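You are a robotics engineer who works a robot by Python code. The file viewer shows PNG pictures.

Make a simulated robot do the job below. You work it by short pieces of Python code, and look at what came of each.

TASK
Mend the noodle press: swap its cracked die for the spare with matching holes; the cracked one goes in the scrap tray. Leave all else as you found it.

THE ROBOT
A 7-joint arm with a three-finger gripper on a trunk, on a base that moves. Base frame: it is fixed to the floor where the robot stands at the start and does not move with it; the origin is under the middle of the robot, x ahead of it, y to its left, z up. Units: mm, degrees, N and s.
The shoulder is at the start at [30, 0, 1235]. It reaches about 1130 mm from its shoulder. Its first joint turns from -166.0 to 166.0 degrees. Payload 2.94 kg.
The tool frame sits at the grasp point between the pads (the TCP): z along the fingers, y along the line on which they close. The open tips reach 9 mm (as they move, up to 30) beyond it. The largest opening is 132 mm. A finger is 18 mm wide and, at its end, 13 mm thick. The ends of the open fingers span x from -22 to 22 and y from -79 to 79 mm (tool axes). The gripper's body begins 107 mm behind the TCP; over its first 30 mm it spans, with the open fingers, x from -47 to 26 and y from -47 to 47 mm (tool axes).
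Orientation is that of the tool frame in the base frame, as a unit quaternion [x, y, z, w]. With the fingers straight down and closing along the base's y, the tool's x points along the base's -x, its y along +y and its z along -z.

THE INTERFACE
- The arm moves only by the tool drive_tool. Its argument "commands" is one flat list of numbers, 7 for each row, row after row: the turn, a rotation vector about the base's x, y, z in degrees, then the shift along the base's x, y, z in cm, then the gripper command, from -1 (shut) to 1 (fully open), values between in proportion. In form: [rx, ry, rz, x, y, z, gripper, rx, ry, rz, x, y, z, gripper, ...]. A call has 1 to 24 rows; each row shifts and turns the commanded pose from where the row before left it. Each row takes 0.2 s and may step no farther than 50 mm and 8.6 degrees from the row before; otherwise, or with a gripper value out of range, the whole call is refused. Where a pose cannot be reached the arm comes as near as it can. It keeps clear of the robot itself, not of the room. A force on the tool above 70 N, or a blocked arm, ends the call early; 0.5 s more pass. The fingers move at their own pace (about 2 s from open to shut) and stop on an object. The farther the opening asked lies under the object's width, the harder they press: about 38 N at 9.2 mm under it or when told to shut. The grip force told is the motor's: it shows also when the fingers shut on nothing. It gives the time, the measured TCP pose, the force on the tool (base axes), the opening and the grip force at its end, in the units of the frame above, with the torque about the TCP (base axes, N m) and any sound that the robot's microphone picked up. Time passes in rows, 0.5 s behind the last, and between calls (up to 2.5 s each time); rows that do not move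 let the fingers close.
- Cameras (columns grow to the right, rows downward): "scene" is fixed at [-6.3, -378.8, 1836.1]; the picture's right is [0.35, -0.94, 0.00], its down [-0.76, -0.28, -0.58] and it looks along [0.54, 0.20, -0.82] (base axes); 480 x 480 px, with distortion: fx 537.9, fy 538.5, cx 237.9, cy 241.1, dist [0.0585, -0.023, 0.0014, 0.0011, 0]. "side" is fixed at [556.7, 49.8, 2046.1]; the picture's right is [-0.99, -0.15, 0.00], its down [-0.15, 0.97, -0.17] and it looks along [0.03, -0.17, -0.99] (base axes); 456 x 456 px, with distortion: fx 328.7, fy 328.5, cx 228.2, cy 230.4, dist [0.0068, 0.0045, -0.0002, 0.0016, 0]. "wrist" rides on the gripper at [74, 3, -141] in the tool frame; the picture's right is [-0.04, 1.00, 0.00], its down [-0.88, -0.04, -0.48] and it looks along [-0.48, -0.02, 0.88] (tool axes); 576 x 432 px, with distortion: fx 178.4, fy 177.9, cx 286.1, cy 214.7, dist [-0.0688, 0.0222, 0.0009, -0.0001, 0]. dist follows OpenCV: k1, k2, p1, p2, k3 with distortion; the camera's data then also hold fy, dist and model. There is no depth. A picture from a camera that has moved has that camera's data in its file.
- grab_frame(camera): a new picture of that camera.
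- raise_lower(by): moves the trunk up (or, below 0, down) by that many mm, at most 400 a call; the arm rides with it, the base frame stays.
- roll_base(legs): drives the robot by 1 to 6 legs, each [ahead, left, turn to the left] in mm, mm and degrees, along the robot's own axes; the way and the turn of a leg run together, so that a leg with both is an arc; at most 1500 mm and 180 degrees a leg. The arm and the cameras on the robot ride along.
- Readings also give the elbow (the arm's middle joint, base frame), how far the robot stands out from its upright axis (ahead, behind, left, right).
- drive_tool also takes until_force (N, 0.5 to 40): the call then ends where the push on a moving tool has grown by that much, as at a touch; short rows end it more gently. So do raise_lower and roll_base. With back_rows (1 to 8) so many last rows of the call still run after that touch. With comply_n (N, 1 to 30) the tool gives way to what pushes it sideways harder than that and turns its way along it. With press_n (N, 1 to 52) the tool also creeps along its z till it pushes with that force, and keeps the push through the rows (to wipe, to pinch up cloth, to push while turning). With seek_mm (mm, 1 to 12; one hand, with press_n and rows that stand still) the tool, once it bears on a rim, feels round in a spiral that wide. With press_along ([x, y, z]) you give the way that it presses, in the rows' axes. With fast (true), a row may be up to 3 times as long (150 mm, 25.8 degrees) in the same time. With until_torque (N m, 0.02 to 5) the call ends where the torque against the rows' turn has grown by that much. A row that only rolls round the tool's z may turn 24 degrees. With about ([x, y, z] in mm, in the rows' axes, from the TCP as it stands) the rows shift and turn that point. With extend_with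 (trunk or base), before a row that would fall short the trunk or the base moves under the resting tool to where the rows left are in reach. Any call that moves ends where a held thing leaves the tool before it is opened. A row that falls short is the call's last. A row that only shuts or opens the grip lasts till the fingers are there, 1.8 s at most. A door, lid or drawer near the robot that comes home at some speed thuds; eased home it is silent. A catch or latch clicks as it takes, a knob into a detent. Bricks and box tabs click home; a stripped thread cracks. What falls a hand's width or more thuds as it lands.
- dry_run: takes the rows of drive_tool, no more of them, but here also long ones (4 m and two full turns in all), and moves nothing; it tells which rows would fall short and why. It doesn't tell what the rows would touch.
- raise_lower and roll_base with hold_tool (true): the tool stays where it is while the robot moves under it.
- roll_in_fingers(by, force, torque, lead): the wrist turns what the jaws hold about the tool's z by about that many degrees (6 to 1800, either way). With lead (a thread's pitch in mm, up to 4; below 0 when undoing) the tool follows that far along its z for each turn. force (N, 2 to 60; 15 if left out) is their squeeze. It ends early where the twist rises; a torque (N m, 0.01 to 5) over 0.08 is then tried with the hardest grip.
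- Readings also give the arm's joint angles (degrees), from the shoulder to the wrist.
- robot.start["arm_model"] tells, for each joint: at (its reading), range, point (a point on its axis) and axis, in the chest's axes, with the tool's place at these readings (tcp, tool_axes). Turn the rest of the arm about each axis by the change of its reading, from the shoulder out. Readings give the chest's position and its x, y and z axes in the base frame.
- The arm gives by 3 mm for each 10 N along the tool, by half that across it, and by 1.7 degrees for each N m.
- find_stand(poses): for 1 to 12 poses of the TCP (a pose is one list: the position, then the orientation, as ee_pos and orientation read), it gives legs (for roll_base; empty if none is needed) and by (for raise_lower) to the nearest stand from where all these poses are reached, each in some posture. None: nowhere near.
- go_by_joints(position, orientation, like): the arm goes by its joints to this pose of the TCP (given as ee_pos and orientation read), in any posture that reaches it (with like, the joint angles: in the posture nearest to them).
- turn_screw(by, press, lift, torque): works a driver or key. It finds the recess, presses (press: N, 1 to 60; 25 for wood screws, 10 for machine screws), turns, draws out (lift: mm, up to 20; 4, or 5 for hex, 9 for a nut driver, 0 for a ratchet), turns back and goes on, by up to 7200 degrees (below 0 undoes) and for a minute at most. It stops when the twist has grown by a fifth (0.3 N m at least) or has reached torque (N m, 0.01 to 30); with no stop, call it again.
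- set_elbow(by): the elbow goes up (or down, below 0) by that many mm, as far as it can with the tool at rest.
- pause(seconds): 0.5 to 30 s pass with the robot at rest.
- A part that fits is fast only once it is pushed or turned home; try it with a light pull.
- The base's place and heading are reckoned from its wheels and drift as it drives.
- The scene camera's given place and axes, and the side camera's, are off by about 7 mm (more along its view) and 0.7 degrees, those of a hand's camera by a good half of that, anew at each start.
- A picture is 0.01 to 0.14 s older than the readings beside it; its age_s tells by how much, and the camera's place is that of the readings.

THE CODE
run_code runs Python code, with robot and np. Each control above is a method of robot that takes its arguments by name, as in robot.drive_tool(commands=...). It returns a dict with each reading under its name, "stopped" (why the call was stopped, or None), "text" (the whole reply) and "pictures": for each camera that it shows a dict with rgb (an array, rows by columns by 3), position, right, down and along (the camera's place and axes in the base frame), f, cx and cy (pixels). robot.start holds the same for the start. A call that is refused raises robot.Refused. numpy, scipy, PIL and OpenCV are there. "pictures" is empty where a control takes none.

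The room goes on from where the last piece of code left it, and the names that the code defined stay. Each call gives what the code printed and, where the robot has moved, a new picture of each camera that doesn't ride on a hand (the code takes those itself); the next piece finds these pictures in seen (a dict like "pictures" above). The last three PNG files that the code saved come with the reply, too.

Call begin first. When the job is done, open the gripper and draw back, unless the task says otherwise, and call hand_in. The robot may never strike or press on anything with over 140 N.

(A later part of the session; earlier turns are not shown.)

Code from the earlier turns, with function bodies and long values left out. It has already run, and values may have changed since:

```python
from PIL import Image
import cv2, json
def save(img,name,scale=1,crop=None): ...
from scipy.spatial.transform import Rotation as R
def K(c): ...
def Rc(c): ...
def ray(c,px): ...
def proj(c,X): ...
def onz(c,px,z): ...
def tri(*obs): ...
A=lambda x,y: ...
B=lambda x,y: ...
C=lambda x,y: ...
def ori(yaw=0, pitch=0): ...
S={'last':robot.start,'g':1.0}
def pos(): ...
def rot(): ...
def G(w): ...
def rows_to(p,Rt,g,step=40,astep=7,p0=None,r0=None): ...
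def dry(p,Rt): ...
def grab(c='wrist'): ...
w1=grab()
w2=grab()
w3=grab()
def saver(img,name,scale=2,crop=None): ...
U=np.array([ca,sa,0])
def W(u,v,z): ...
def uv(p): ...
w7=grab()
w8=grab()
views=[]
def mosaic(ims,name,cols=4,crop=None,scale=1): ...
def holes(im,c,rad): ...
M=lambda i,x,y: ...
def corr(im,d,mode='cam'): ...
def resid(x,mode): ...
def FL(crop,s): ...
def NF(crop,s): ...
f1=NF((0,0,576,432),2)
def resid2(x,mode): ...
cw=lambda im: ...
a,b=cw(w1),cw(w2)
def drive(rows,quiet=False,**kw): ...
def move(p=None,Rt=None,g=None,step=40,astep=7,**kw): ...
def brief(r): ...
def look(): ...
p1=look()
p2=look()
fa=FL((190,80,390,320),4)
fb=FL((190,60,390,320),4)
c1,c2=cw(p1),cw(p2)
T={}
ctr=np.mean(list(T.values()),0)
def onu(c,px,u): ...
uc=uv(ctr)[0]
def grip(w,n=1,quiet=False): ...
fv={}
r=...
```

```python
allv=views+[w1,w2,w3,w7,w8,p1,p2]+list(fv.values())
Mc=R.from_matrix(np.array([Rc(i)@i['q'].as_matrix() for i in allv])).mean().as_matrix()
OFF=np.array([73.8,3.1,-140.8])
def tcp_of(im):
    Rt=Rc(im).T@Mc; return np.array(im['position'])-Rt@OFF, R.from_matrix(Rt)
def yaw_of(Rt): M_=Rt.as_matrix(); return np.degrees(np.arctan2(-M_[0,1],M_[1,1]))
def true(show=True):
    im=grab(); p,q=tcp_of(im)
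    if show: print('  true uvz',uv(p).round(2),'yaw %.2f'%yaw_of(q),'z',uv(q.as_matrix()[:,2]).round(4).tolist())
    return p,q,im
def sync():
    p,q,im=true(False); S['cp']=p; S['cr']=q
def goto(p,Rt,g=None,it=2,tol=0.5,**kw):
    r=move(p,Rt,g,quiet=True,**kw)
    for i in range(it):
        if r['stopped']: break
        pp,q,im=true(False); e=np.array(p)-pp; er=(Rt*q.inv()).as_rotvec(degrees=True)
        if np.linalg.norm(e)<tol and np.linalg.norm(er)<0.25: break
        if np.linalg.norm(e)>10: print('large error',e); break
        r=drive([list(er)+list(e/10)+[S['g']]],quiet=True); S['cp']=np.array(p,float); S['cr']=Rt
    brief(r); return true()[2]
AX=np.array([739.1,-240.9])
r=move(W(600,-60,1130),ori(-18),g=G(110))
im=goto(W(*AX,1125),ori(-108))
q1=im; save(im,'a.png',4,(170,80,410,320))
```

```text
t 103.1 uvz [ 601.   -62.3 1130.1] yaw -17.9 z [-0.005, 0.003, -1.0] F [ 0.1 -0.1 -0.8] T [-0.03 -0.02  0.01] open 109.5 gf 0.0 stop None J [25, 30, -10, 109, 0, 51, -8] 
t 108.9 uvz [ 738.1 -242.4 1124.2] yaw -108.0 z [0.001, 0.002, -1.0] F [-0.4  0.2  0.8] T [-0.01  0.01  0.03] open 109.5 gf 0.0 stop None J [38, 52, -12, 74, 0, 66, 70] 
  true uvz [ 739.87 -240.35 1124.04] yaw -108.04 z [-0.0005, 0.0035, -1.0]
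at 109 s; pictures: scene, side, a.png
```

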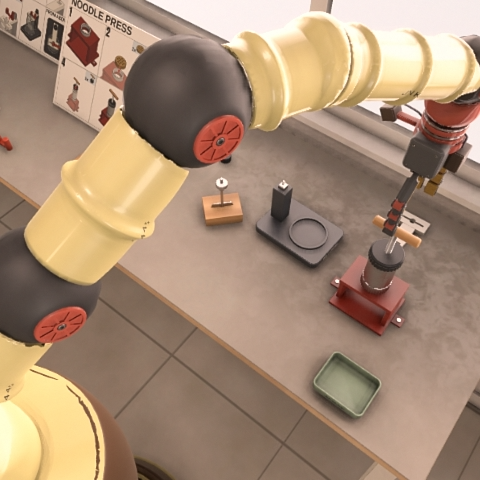

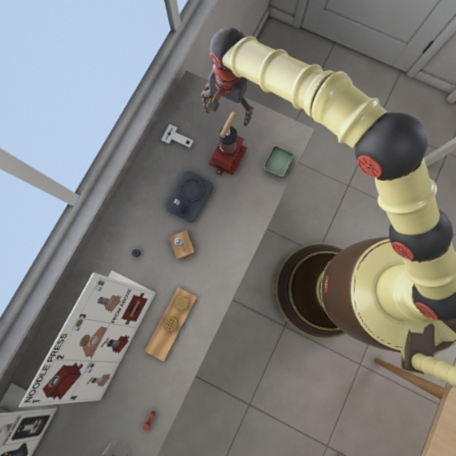

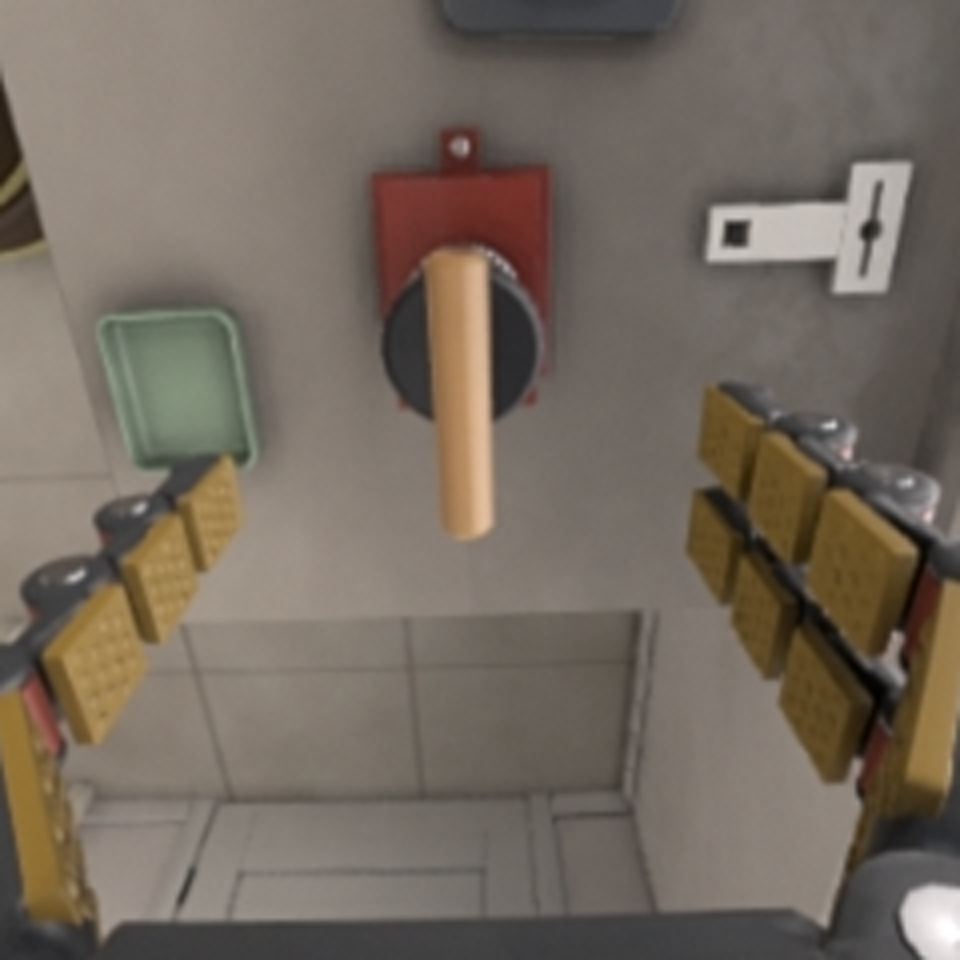

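```python
def circ(u,v,z,r,n=72):
    t=np.linspace(0,2*np.pi,n,endpoint=False); return np.array([W(u+r*np.cos(a),v+r*np.sin(a),z) for a in t])
def overlay(im,name,curves,crop,s,flip=False,cam=None):
    c=cw(im) if cam is None else cam
    a=cv2.resize(np.ascontiguousarray(im['rgb'][crop[1]:crop[3],crop[0]:crop[2]]),None,fx=s,fy=s,interpolation=cv2.INTER_CUBIC)
    cols=[(0,255,0),(0,255,255),(255,0,255),(255,255,0),(255,0,0)]
    for i,cu in enumerate(curves):
        for p in proj(c,cu):
            cv2.circle(a,(int(round((p[0]-crop[0]+.5)*s-.5)),int(round((p[1]-crop[1]+.5)*s-.5))),1,cols[i%5],-1)
    if flip: a=a[::-1,::-1]
    if name: Image.fromarray(np.ascontiguousarray(a)).save(name)
    return a
r=move(W(*AX,1030),step=15,quiet=True)
q2=goto(W(*AX,986),ori(-108),step=10)
overlay(q2,'a.png',[circ(*AX,978,34),circ(*AX,886,31.5)],(200,110,380,320),5)
```

```text
t 113.3 uvz [ 738.9 -242.8  985.3] yaw -108.4 z [0.004, -0.005, -1.0] F [-0.6 -0.7  1.1] T [ 0.01 -0.04 -0.01] open 109.5 gf 0.1 stop None J [38, 57, -6, 75, 0, 53, 71] 
  true uvz [ 739.41 -240.29  986.96] yaw -108.52 z [0.0026, -0.0023, -1.0]
at 113 s; pictures: scene, side, a.png
```

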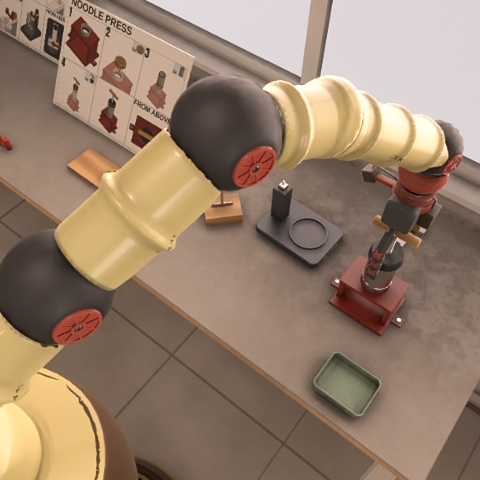

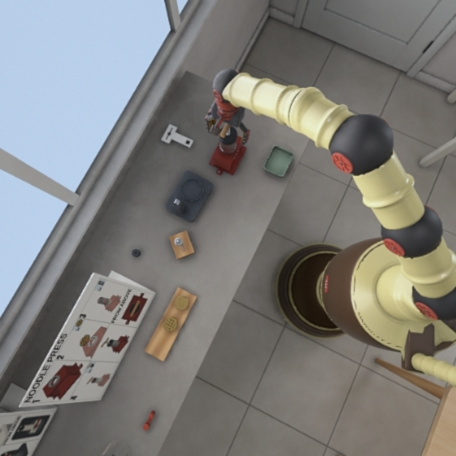

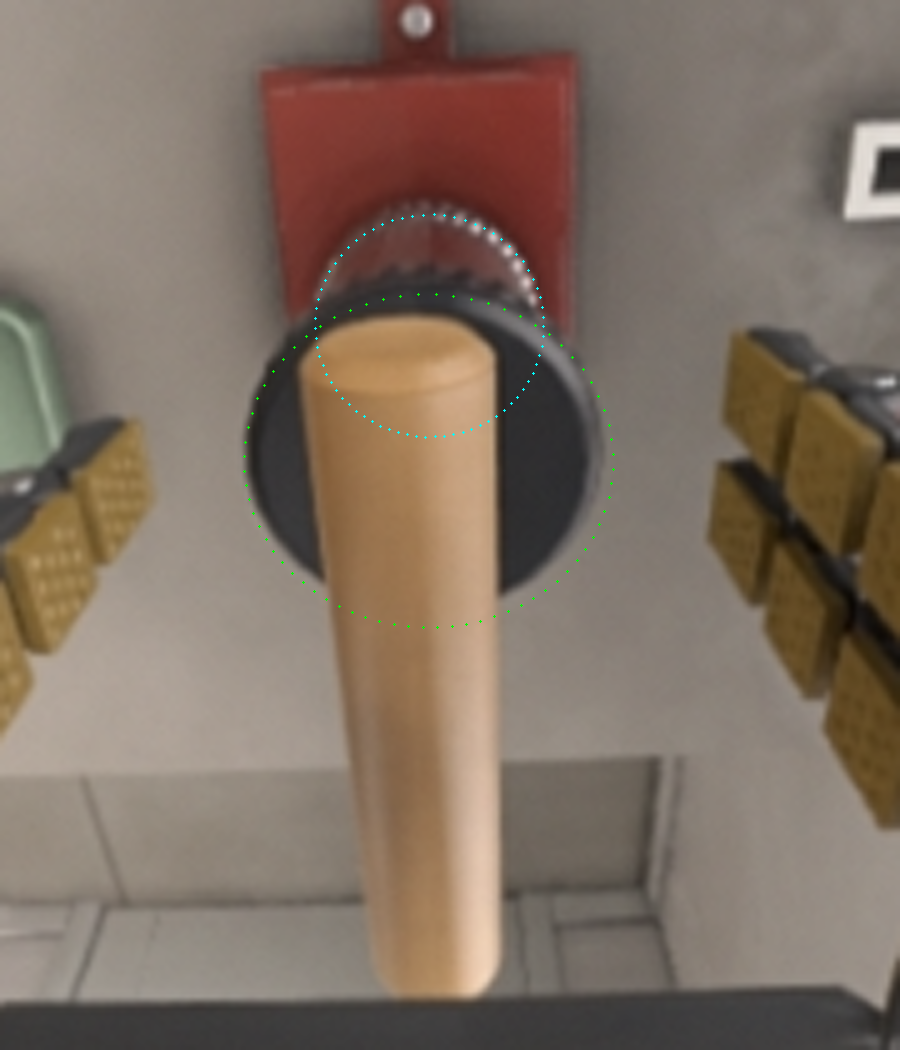

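```python
r=move(S['cp']+W(-0.7,0.5,-2),ori(-107.7))
grip(74,2)
grip(56,4)
p0,q0,im=true()
r=move(S['cp']+[0,0,10],step=1,until_force=12)
p,q,im=true(); S['last']=robot.pause(seconds=0.5); brief(S['last'])
save(im,'a.png',4,(200,110,380,320))
```

```text
t 113.8 uvz [ 737.7 -241.9  983.6] yaw -108.0 z [0.002, -0.004, -1.0] F [ 0.3 -0.3  0.6] T [-0.01  0.02 -0.02] open 109.5 gf 0.1 stop None J [38, 57, -6, 75, 0, 53, 70] 
t 115.4 uvz [ 737.5 -242.4  983.6] yaw -108.0 z [0.004, 0.002, -1.0] F [ 0.4 -0.4  0.5] T [ 0.01 -0.01 -0.01] open 73.7 gf 0.0 stop None J [38, 57, -6, 75, 0, 53, 70] {'mean force': [0.01, 0.13, -0.05]}
t 117.2 uvz [ 736.8 -243.1  982.9] yaw -108.0 z [-0.001, -0.002, -1.0] F [-0.9 -0.2  0.1] T [-0.03  0.02  0.03] open 64.8 gf 32.7 stop None J [38, 57, -6, 75, 0, 53, 70] {'mean force': [-0.82, -0.06, 0.09]}
  true uvz [ 737.62 -241.06  984.24] yaw -107.96 z [-0.0012, 0.0022, -1.0]
t 119.2 uvz [ 736.8 -243.1  982.9] yaw -108.0 z [-0.001, -0.002, -1.0] F [-4.1 -0.3 -0.3] T [ 0.01  0.09 -0.01] open 64.8 gf 32.3 stop stopped in row 7: the force on the tool changed by as much as was asked; the commanded pose now lies on the row's line, as far along as the tool got J [38, 57, -6, 75, 0, 54, 70] {'stopped in row 7': "the force on the tool changed by as much as was asked; the commanded pose now lies on the row's line, as far along as the tool got"}
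  true uvz [ 737.62 -241.15  984.24] yaw -107.96 z [-0.0014, 0.0022, -1.0]
t 119.7 uvz [ 736.8 -243.1  982.9] yaw -108.0 z [-0.001, -0.002, -1.0] F [-5.4 -0.3 -0.6] T [-0.01  0.01  0.01] open 64.8 gf 32.0 stop None J [38, 57, -6, 75, 0, 54, 70] {'mean force': [-4.63, 1.64, -0.16]}
at 120 s; pictures: scene, side, a.png
```

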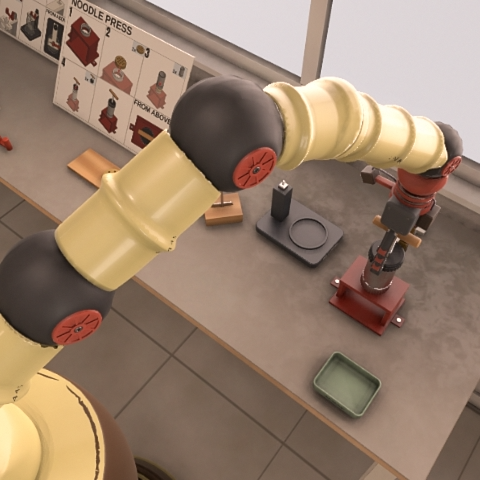

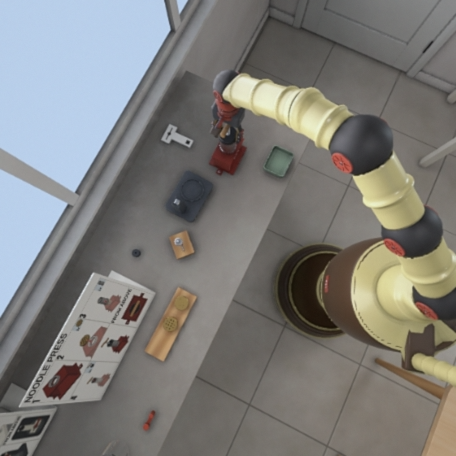

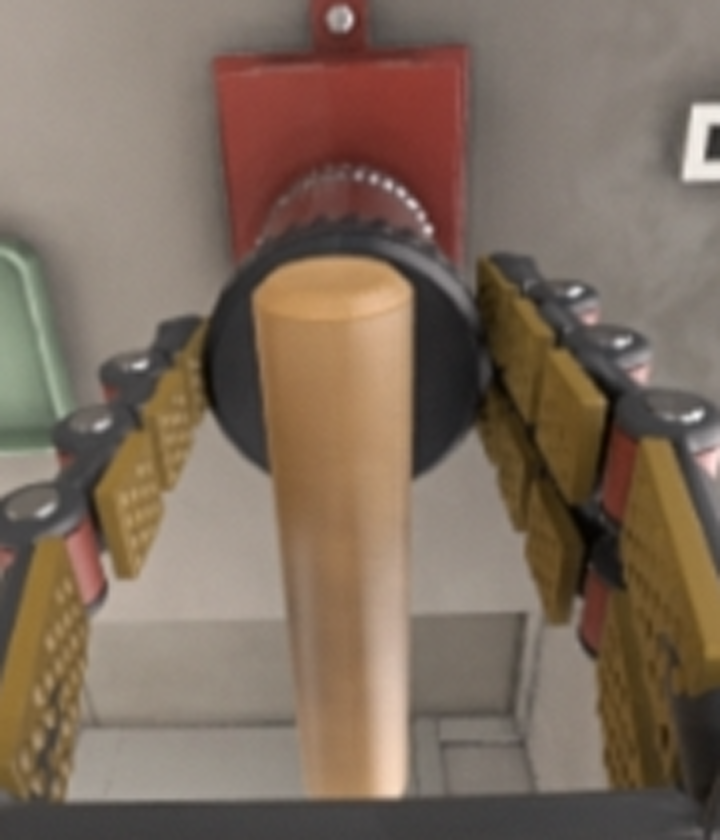

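```python
def drive(rows,quiet=False,**kw):
    for i in range(0,len(rows),24):
        part=rows[i:i+24]
        r=robot.drive_tool(commands=[float(x) for row in part for x in row],**kw)
        S['last']=r; S['g']=part[-1][6]
        if r['stopped'] or 'press_n' in kw or 'comply_n' in kw or 'about' in kw:
            sync()
            if r['stopped']: break
        else:
            for row in part:
                S['cp']=S['cp']+np.array(row[3:6])*10; S['cr']=R.from_rotvec(row[:3],degrees=True)*S['cr']
    if not quiet or r['stopped']: brief(r)
    return r
def brief(r):
    M_=R.from_quat(r['orientation']).as_matrix()
    extra_={k:r[k] for k in r if k not in robot.start and not k.startswith(("joints allow","stopped in","mean force"))}
    F=r.get('mean force',r['contact_force'])
    print('t',r['clock'],'uvz',uv(r['ee_pos']).round(1),'yaw %.1f'%np.degrees(np.arctan2(-M_[0,1],M_[1,1])),'F',uv(F).round(1),'T',uv(r['ft_torque']),'open',r['opening'],'gf',r['grasp_force'],'J7',r['joint angles'][6],('STOP '+r['stopped'][:90]) if r['stopped'] else '', extra_ or '')
sync()
def rel(du=0,dv=0,dz=0,dyaw=0,n=1,hold=0,**kw):
    d=W(du,dv,dz)/10/n
    return drive([[0,0,dyaw/n,*d,S['g']]]*n+[[0,0,0,0,0,0,S['g']]]*hold,**kw)
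rel(du=-0.7,hold=3)
t0=grab()
for i in range(4):
    r=rel(dyaw=3,n=2,hold=2,until_torque=0.8)
    if r['stopped']: break
p,q,t1=true()
mosaic([t0,t1],'a.png',2,(220,110,350,260),5)
```

```text
t 120.5 uvz [ 736.8 -243.1  982.9] yaw -108.0 F [-4.8  0.   0. ] T [-0.01  0.03  0.02] open 64.8 gf 32.0 J7 70.2  
t 121.8 uvz [ 736.8 -243.1  982.9] yaw -105.5 F [-3.9 -0.4  0.2] T [ 0.18  0.1  -0.34] open 64.8 gf 32.1 J7 67.9  
t 123.2 uvz [ 736.8 -243.1  983. ] yaw -102.5 F [ 0.1 -0.2 -0.3] T [-0.04 -0.09 -0.34] open 64.8 gf 32.1 J7 64.8  
t 124.1 uvz [ 736.9 -243.1  983. ] yaw -99.7 F [ 0.7 -2.1 -1.9] T [-0.03 -0.06 -0.3 ] open 64.8 gf 32.5 J7 61.9  
t 125.0 uvz [ 736.9 -243.1  983. ] yaw -96.8 F [-0.1 -2.6 -3.7] T [-0.07 -0.08 -0.26] open 64.8 gf 32.4 J7 59.0  
  true uvz [ 737.53 -241.85  984.8 ] yaw -96.70 z [-0.0008, -0.0002, -1.0]
at 125 s; pictures: scene, side, a.png
```

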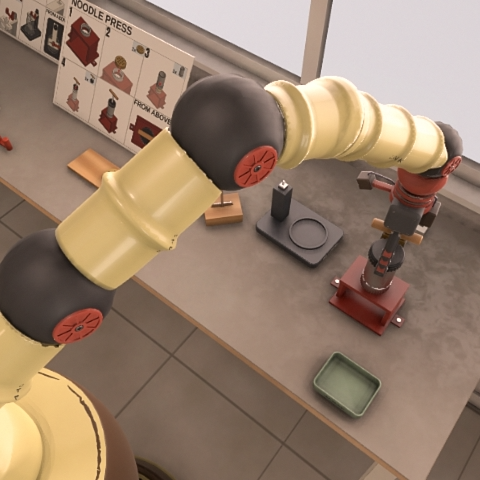

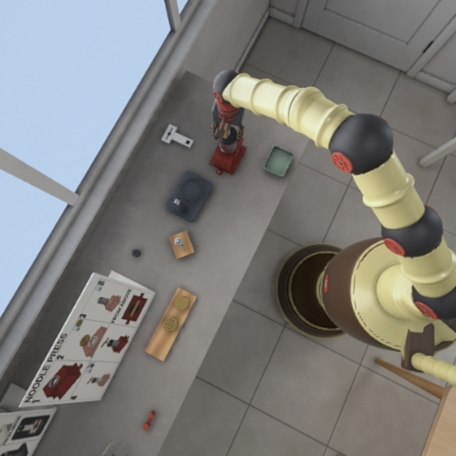

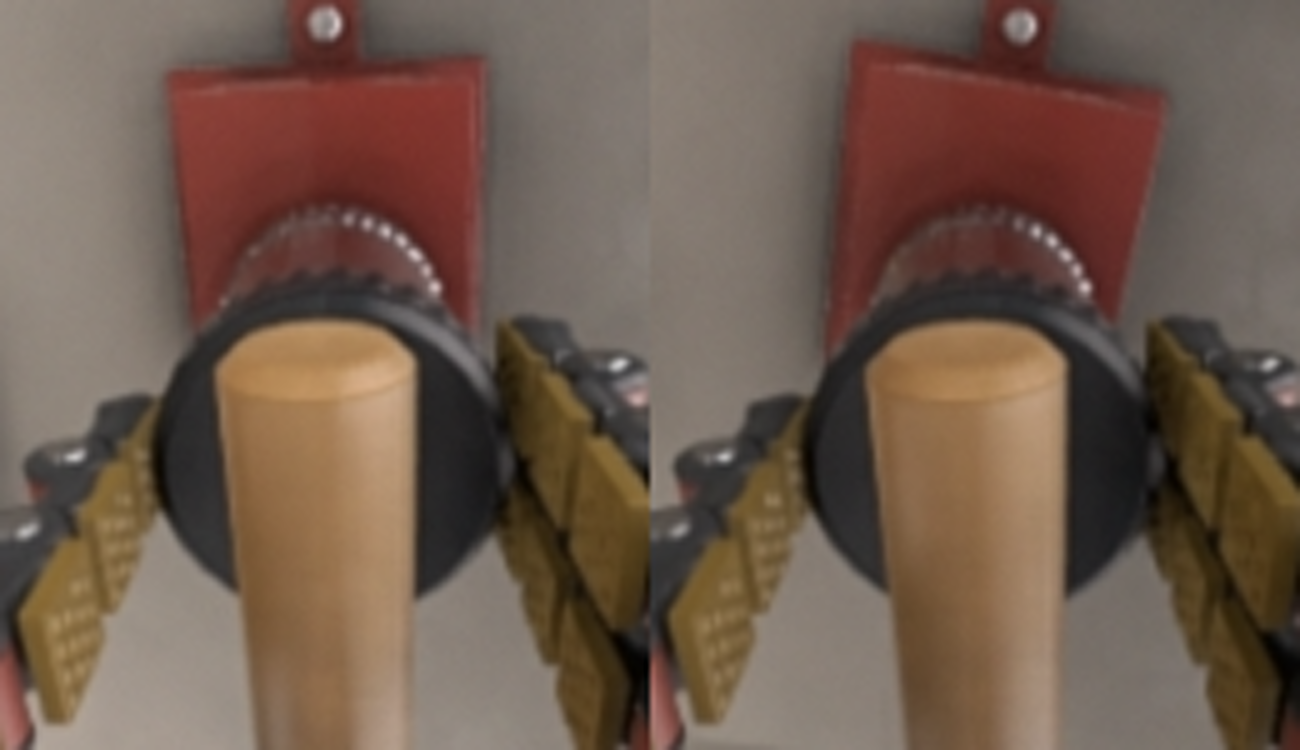

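```python
ts=[t1]
for i in range(5):
    r=rel(dyaw=5,n=2,hold=2,until_torque=0.6)
    p,q,t=true(); ts.append(t)
    if r['stopped']: break
mosaic(ts,'a.png',2,(250,140,320,180),9)
```

```text
t 125.9 uvz [ 736.9 -243.1  983.1] yaw -91.5 F [ 0.1 -2.9 -2.8] T [-0.02 -0.05 -0.2 ] open 64.8 gf 31.8 J7 53.7  
  true uvz [ 737.42 -241.18  983.68] yaw -91.38 z [-0.001, 0.0, -1.0]
t 126.8 uvz [ 737.  -243.2  983.1] yaw -86.2 F [-0.4 -2.5 -2.4] T [-0.19  0.15 -0.1 ] open 64.8 gf 32.0 J7 48.5  
  true uvz [ 738.1  -241.56  983.54] yaw -86.30 z [-0.0015, -0.001, -1.0]
t 127.7 uvz [ 737.  -243.2  983.2] yaw -81.1 F [-0.2 -3.2 -1.7] T [-0.2   0.12 -0.07] open 64.8 gf 32.6 J7 43.4  
  true uvz [ 737.98 -241.56  984.1 ] yaw -81.07 z [0.0004, 0.0016, -1.0]
t 128.6 uvz [ 737.1 -243.1  983.2] yaw -76.0 F [ 1.2 -2.4  0.1] T [-0.2   0.24 -0.01] open 64.8 gf 32.7 J7 38.3  
  true uvz [ 738.54 -240.93  984.3 ] yaw -76.05 z [-0.0001, 0.0016, -1.0]
t 129.5 uvz [ 737.1 -243.2  983.2] yaw -71.0 F [ 0.7  1.4 -1.7] T [-0.22  0.16 -0.02] open 64.8 gf 32.7 J7 33.2  
  true uvz [ 736.66 -241.15  983.52] yaw -71.06 z [-0.0016, 0.0018, -1.0]
at 130 s; pictures: scene, side, a.png
```

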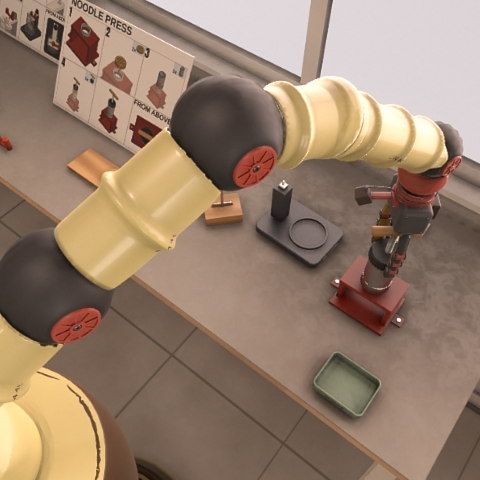

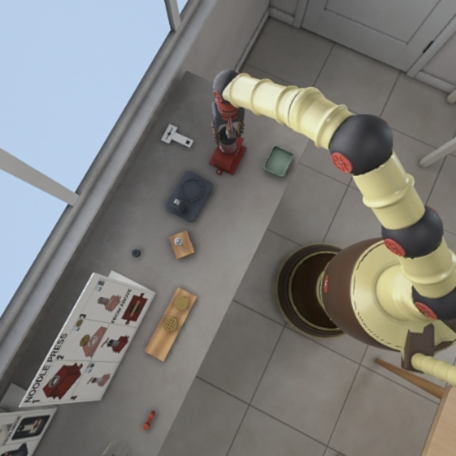

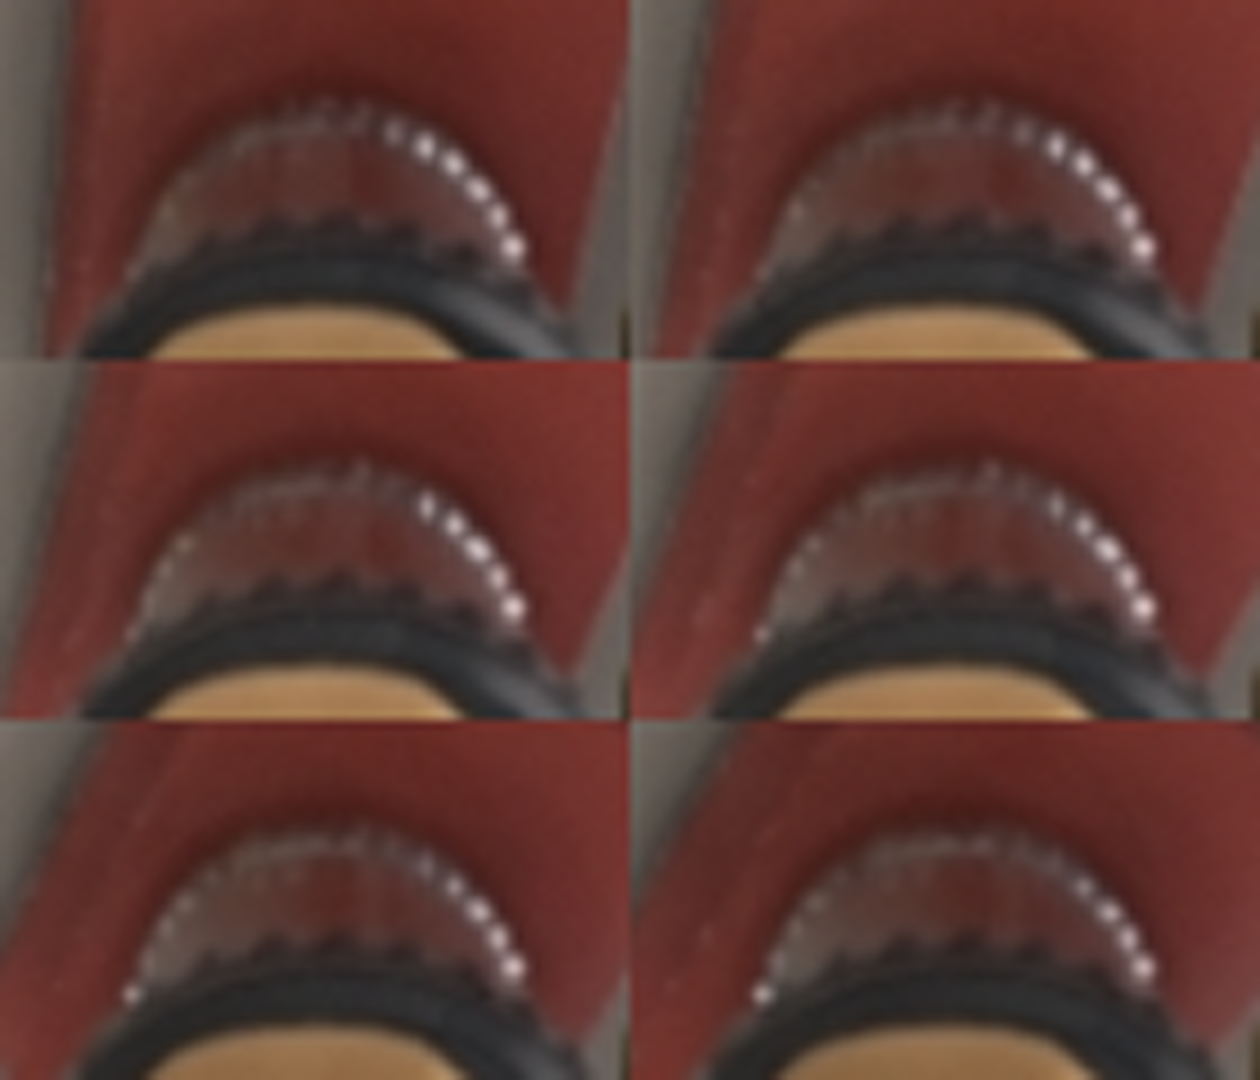

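```python
for i in range(6):
    r=rel(dyaw=30,dz=0.35,n=5,hold=3,until_torque=0.4)
    if r['stopped']: break
p,q,t=true(); save(t,'a.png',4,(200,110,380,320))
```

```text
t 131.2 uvz [ 738.1 -243.1  983. ] yaw -40.9 F [ 2.6  0.6 -1.9] T [-0.01 -0.03  0.01] open 64.8 gf 32.1 J7 3.1  
t 132.9 uvz [ 738.3 -242.8  983.2] yaw -10.8 F [ 3.2  2.2 -1. ] T [-0.07  0.05 -0.03] open 64.8 gf 32.5 J7 -27.0  
t 134.6 uvz [ 738.4 -242.5  983.5] yaw 19.0 F [ 0.5  2.9 -4.3] T [-0.08 -0.1  -0.03] open 64.8 gf 32.6 J7 -56.7  
t 136.3 uvz [ 737.3 -241.1  984.4] yaw 49.0 F [ 2.2  4.2 -4.4] T [-0.19 -0.25 -0.02] open 64.8 gf 32.3 J7 -86.9  
t 138.0 uvz [ 737.  -240.8  984.6] yaw 79.1 F [ 4.6  5.1 -4.8] T [ 0.15 -0.31 -0.01] open 64.8 gf 31.7 J7 -117.0  
t 139.7 uvz [ 736.7 -240.8  984.9] yaw 109.1 F [ 0.7  6.1 -3. ] T [ 0.17 -0.3  -0.04] open 64.8 gf 32.3 J7 -146.9  
  true uvz [ 737.84 -241.41  985.25] yaw 109.07 z [-0.0018, 0.0011, -1.0]
at 140 s; pictures: scene, side, a.png
```

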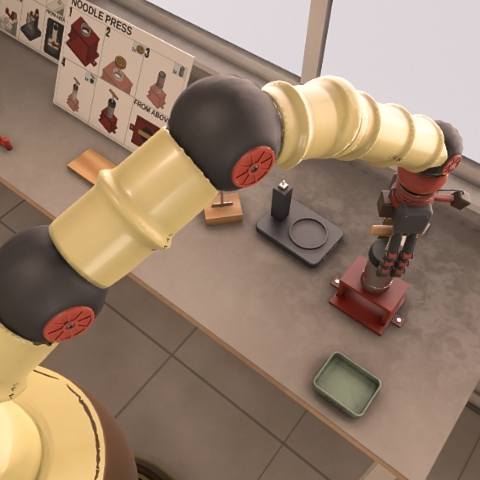

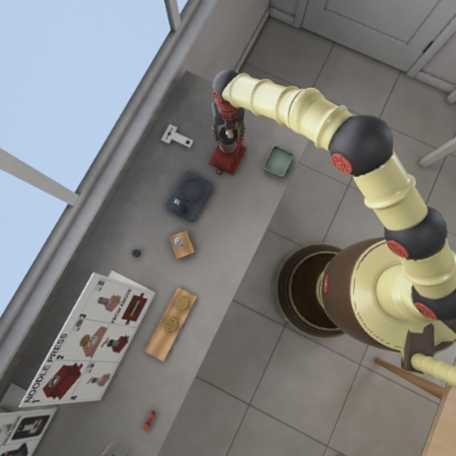

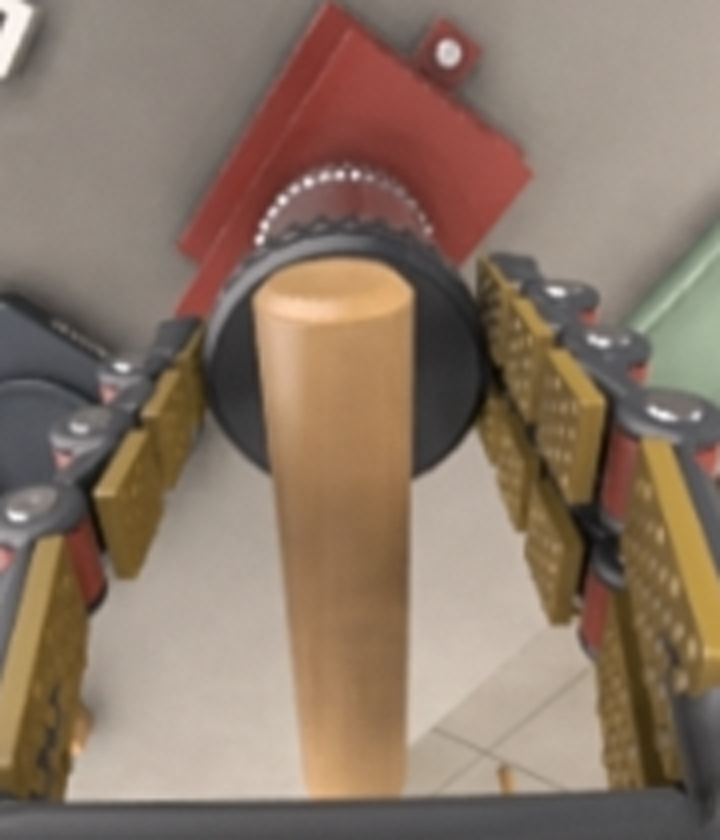

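```python
r=rel(dyaw=20,du=0.3,dv=0.6,dz=0.15,n=4,hold=3,until_torque=0.4)
r=rel(dz=8,n=8,until_force=8)
p,q,t=true(); S['last']=robot.pause(seconds=0.5); brief(S['last'])
```

```text
t 141.2 uvz [ 736.9 -241.7  983.9] yaw 128.9 F [-0.1  2.5 -8.1] T [-0.03 -0.1   0.04] open 64.8 gf 32.6 J7 -166.6  
t 142.7 uvz [ 736.9 -241.7  983.9] yaw 128.8 F [ 0.8 -0.7 -2.6] T [ 0.01 -0.03  0.03] open 64.8 gf 32.5 J7 -166.5 STOP stopped in row 5: the force on the tool changed by as much as was asked; the commanded pos 
  true uvz [ 737.63 -241.02  984.88] yaw 128.82 z [-0.0025, 0.0007, -1.0]
t 143.2 uvz [ 736.9 -241.7  983.9] yaw 128.8 F [-0.  -0.1 -1.9] T [-0.04 -0.09  0.04] open 64.8 gf 32.3 J7 -166.5
at 143 s; pictures: scene, side
```

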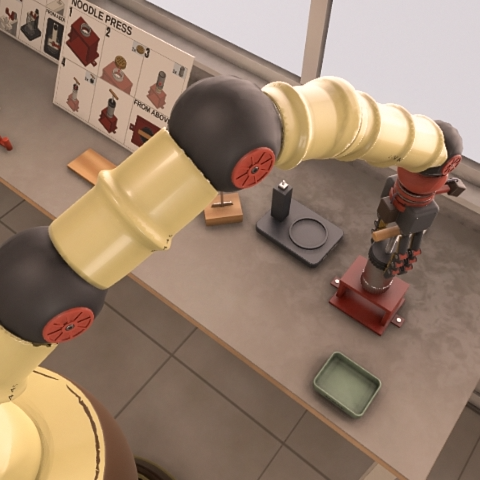

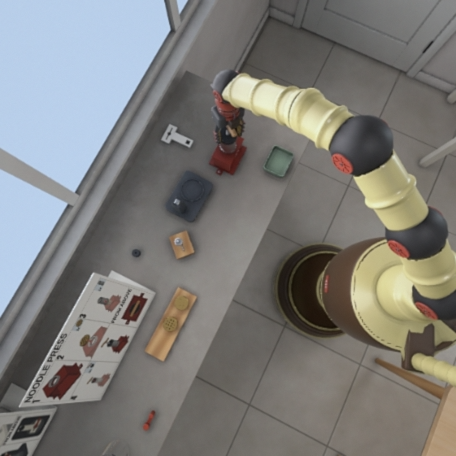

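```python
AX=np.array([737.7,-241.2])
def regrip(newyaw,z,w=56):
    grip(92,3,quiet=True)
    move(W(*AX,1105),step=25,quiet=True)
    move(W(*AX,1105),ori(newyaw),astep=20,quiet=True)
    move(W(*AX,z+15),step=20,quiet=True)
    goto(W(*AX,z),ori(newyaw),step=8)
    grip(73,1,quiet=True); grip(w,4); return true()
turned=236.8
p,q,t=regrip(-51.2,985.5)
save(t,'a.png',4,(200,110,380,320))
```

```text
Traceback (most recent call last):
  File "code25", line 11, in <module>
    p,q,t=regrip(-51.2,985.5)
          ~~~~~~^^^^^^^^^^^^^
  File "code25", line 8, in regrip
    goto(W(*AX,z),ori(newyaw),step=8)
    ~~~~^^^^^^^^^^^^^^^^^^^^^^^^^^^^^
  File "code18", line 21, in goto
    r=drive([list(er)+list(e/10)+[S['g']]],quiet=True); S['cp']=np.array(p,float); S['cr']=Rt
  File "code21", line 5, in drive
    r=robot.drive_tool(commands=[float(x) for row in part for x in row],**kw)
Refused: row 1 steps farther than a row can; nothing moved
at 151 s; pictures: scene, side
```

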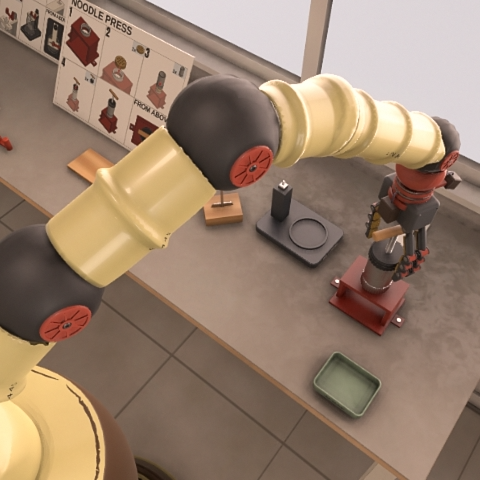

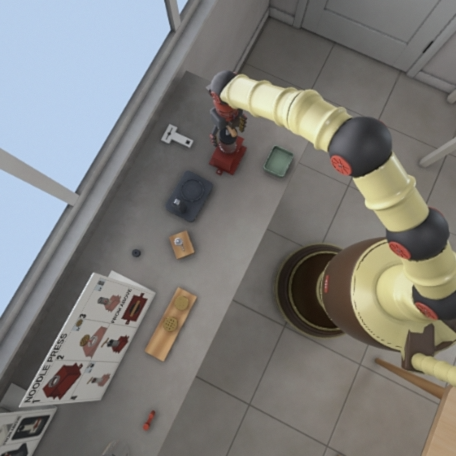

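```python
print(S['last']['text']); p,q,t=true(); save(t,'a.png',4,(200,110,380,320))
```

```text
clock: 151.2
ee_pos: [629.1, -458.3, 987.6]
orientation: [0.926, -0.377, -0.001, 0.008]
contact_force: [0.1, -0.3, 0.2]
ft_torque: [-0.02, -0.01, 0.0]
opening: 91.8
grasp_force: 0.1
joint angles: [37.1, 53.1, 1.9, 70.6, -1.1, 54.1, -172.3]
elbow: [338.8, -233.8, 1465.7]
joints allow a turn about the tool's z of: [340.0, 0.0]
trunk travel left (down, up): [-301.0, 239.0]
robot x, y, heading: [-0.3, 0.6, 0.0]
stands out: [704.0, 270.0, 270.0, 532.0]
chest position: [6.1, -3.2, 1236.4]
chest axes: [[1.0, 0.0, -0.0054], [0.0, 1.0, 0.0028], [0.0054, -0.0028, 1.0]]
  true uvz [ 740.3  -240.03  986.38] yaw 135.88 z [-0.0046, -0.0153, -0.9999]
at 151 s; pictures: a.png
```

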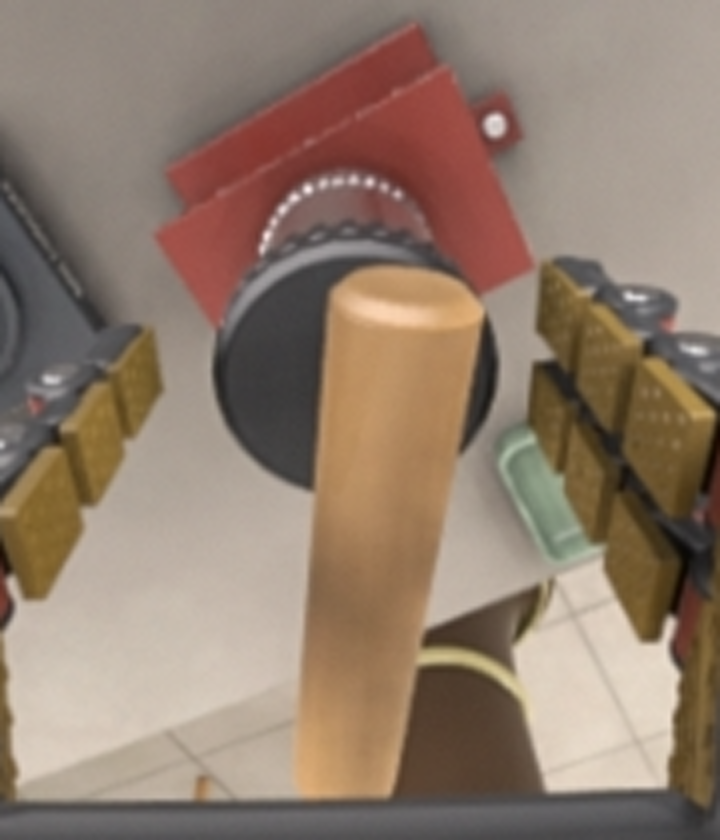

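```python
sync()
rel(dz=120,n=5)
true()
rel(dyaw=-60,n=3); true(); sync()
def turn_to(newyaw,**kw):
    # signed turn using joint 7 as reference (yaw = -J1 - J7 for a vertical tool)
    J=S['last']['joint angles']; cur=yaw_of(S['cr']); approx=-J[0]-J[6]
    cur+=360*round((approx-cur)/360)
    d=newyaw-cur; n=max(1,int(np.ceil(abs(d)/20)))
    if abs(d)>0.01: return rel(dyaw=d,n=n,**kw)
turn_to(-51.2)
im=goto(W(*AX,1105),ori(-51.2))
```

```text
t 152.6 uvz [ 738.1 -240.4 1106.3] yaw 135.7 F [-0.3  0.5  0.3] T [-0.    0.01 -0.01] open 91.8 gf 0.0 J7 -172.5  
  true uvz [ 740.48 -237.86 1104.99] yaw 135.82 z [-0.0033, -0.0151, -0.9999]
t 153.7 uvz [ 737.9 -240.8 1105.8] yaw 75.9 F [-0.7  0.3  0.6] T [-0.03 -0.02 -0.02] open 91.8 gf 0.0 J7 -113.1  
  true uvz [ 738.58 -239.48 1103.58] yaw 75.90 z [-0.017, 0.0004, -0.9999]
t 155.4 uvz [ 738.2 -240.6 1105.5] yaw -51.3 F [ 0.3  0.2 -0.5] T [-0.02 -0.02 -0.02] open 91.8 gf 0.1 J7 13.1  
t 157.4 uvz [ 738.7 -242.3 1105.4] yaw -51.5 F [-0.2  0.8 -0.2] T [-0.02 -0.04  0.  ] open 91.8 gf 0.0 J7 13.7  
  true uvz [ 737.46 -241.35 1105.45] yaw -51.49 z [0.0021, 0.0019, -1.0]
at 157 s; pictures: scene, side
```

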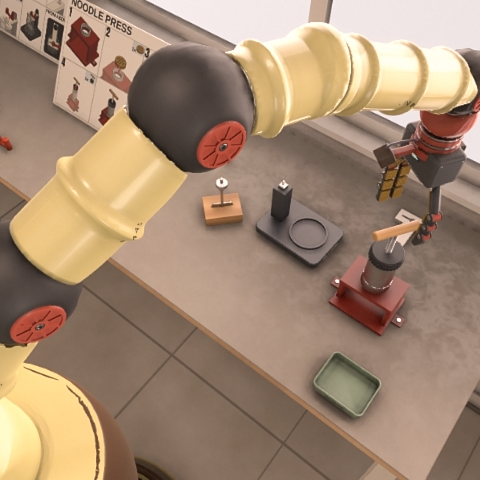

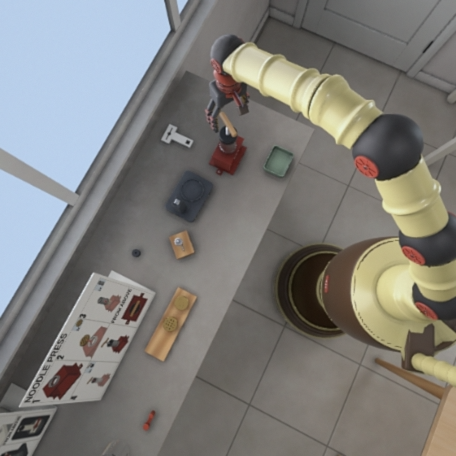

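```python
def down_grip(yaw,z,w=56):
    move(W(*AX,z+15),step=20,quiet=True)
    goto(W(*AX,z),ori(yaw),step=8)
    grip(73,1,quiet=True); grip(w,4); return true()
p,q,t=down_grip(-51.2,985.5)
save(t,'a.png',4,(200,110,380,320))
def unscrew(n):
    global turned
    for i in range(n):
        r=rel(dyaw=45,dz=0.375,n=6,hold=3,until_torque=0.4)
        if r['stopped']: return 'torque'
        turned+=45
        r=rel(dz=7,n=7,until_force=8,quiet=True)
        if not r['stopped']: 
            brief(r); return 'free'
    return 'held'
print(unscrew(4),turned); p,q,t=true()
```

```text
t 160.9 uvz [ 737.3 -242.6  983.8] yaw -51.1 F [ 0.7  1.3 -0.2] T [-0.02  0.04  0.  ] open 91.8 gf 0.0 J7 13.4  
  true uvz [ 737.23 -241.3   983.6 ] yaw -50.99 z [0.0007, -0.0013, -1.0]
t 164.1 uvz [ 737.8 -242.7  984. ] yaw -51.1 F [-0.   0.3  0.4] T [-0.04  0.02 -0.03] open 64.8 gf 30.2 J7 13.5  
  true uvz [ 737.86 -241.97  983.42] yaw -51.11 z [-0.0027, -0.002, -1.0]
t 166.0 uvz [ 738.1 -243.9  983.6] yaw -6.1 F [3.7 1.1 0.6] T [ 0.01 -0.05 -0.03] open 64.8 gf 30.1 J7 -31.6  
t 167.6 uvz [ 738.  -243.9  983.6] yaw -6.0 F [4.5 0.7 0.6] T [ 0.02 -0.03 -0.03] open 64.8 gf 30.2 J7 -31.7 STOP stopped in row 5: the force on the tool changed by as much as was asked; the commanded pos 
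t 169.4 uvz [ 738.  -243.5  984. ] yaw 39.2 F [ 2.9  3.3 -0.6] T [-0.06 -0.04 -0.04] open 64.8 gf 30.8 J7 -76.8  
t 171.1 uvz [ 738.  -243.5  984. ] yaw 39.0 F [3.9 2.9 0. ] T [-0.01 -0.01  0.  ] open 64.8 gf 29.8 J7 -76.8 STOP stopped in row 6: the force on the tool changed by as much as was asked; the commanded pos 
t 172.9 uvz [ 738.5 -242.6  984.7] yaw 84.0 F [4.5 5.1 0.6] T [-0.05  0.   -0.03] open 64.8 gf 30.2 J7 -122.0  
t 174.5 uvz [ 738.5 -242.6  984.7] yaw 84.0 F [ 2.7  3.8 -0.6] T [-0.01 -0.01 -0.03] open 64.8 gf 30.3 J7 -121.9 STOP stopped in row 6: the force on the tool changed by as much as was asked; the commanded pos 
t 176.4 uvz [ 738.1 -242.7  985.1] yaw 128.9 F [ 3.8  6.6 -3.2] T [-0.07 -0.07 -0.01] open 64.8 gf 29.8 J7 -167.0  
t 178.3 uvz [ 738.1 -242.6  985.1] yaw 128.9 F [ 2.5  1.6 -0.2] T [-0.06 -0.06  0.  ] open 64.8 gf 30.1 J7 -166.8 STOP stopped in row 7: the force on the tool changed by as much as was asked; the commanded pos 
held 416.8
  true uvz [ 738.21 -240.6   984.28] yaw 128.98 z [-0.0002, 0.004, -1.0]
at 178 s; pictures: scene, side, a.png
```

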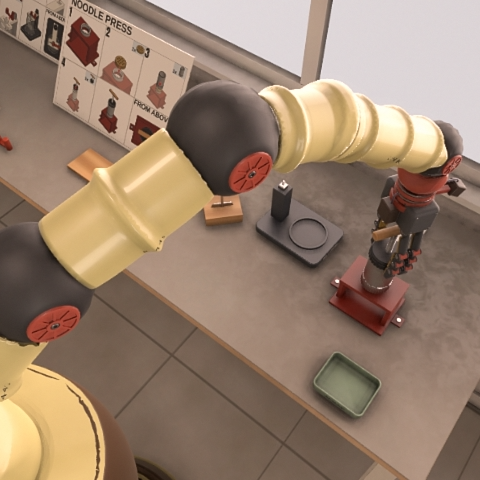

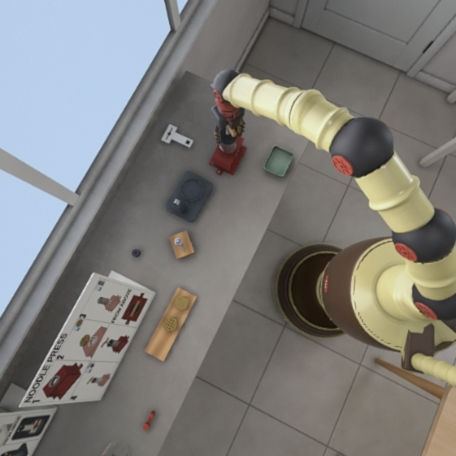

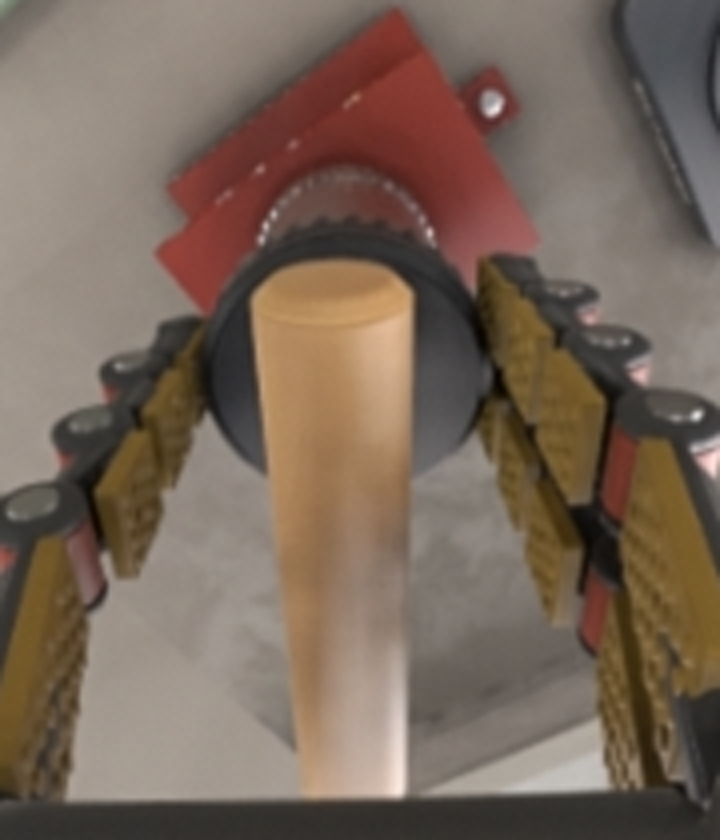

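```python
AX=np.array([738.0,-241.2])
def regrip(newyaw,z,w=56):
    grip(92,3,quiet=True)
    move(W(*AX,1105),step=25,quiet=True)
    turn_to(newyaw,quiet=True)
    return down_grip(newyaw,z,w)
regrip(-51.2,987)
print(unscrew(4),turned); p,q,t=true()
save(t,'a.png',4,(200,110,380,320))
```

```text
t 187.8 uvz [ 734.7 -243.4  985.2] yaw -51.1 F [ 0.2 -0.   0.7] T [ 0.   -0.01 -0.03] open 91.8 gf 0.1 J7 13.0  
  true uvz [ 736.58 -242.77  987.06] yaw -51.11 z [0.0034, 0.0033, -1.0]
t 190.8 uvz [ 736.2 -241.5  987.1] yaw -50.9 F [0.6 1.8 0.7] T [ 0.01 -0.02  0.01] open 64.5 gf 30.6 J7 13.2  
  true uvz [ 736.89 -240.63  987.66] yaw -51.02 z [0.0084, -0.0013, -1.0]
t 192.7 uvz [ 738.  -242.4  988. ] yaw -6.1 F [-0.6  2.2  1.4] T [-0.01 -0.06 -0.02] open 64.5 gf 30.1 J7 -32.0  
t 194.3 uvz [ 738.  -242.4  988. ] yaw -6.1 F [-0.5  3.1 -1.4] T [-0.02 -0.02 -0.01] open 64.5 gf 30.5 J7 -32.0 STOP stopped in row 5: the force on the tool changed by as much as was asked; the commanded pos 
t 196.2 uvz [ 738.5 -242.7  988.4] yaw 38.6 F [-1.6  3.  -0. ] T [-0.02 -0.04 -0.03] open 64.5 gf 30.5 J7 -76.9  
t 197.9 uvz [ 738.5 -242.6  988.4] yaw 38.6 F [ 1.4 -0.3 -1.8] T [-0.03 -0.04 -0.01] open 64.5 gf 30.2 J7 -76.9 STOP stopped in row 6: the force on the tool changed by as much as was asked; the commanded pos 
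t 199.7 uvz [ 737.3 -243.5  989.2] yaw 83.8 F [ 4.1  0.4 -1.8] T [-0.   -0.06 -0.02] open 64.5 gf 30.7 J7 -122.0  
t 201.4 uvz [ 737.3 -243.5  989.2] yaw 83.8 F [ 3.1 -0.8 -0.8] T [-0.   -0.03 -0.01] open 64.5 gf 30.5 J7 -121.9 STOP stopped in row 6: the force on the tool changed by as much as was asked; the commanded pos 
t 203.3 uvz [ 737.6 -243.   989.6] yaw 129.2 F [ 7.1  3.  -1.6] T [-0.02 -0.02 -0.08] open 64.5 gf 30.6 J7 -166.9  
t 205.1 uvz [ 737.6 -243.   989.6] yaw 129.2 F [ 6.1  0.2 -2.9] T [-0.03 -0.02 -0.06] open 64.5 gf 30.7 J7 -166.8 STOP stopped in row 7: the force on the tool changed by as much as was asked; the commanded pos 
held 596.8
  true uvz [ 738.68 -241.81  987.8 ] yaw 129.19 z [-0.0065, 0.0024, -1.0]
at 205 s; pictures: scene, side, a.png
```

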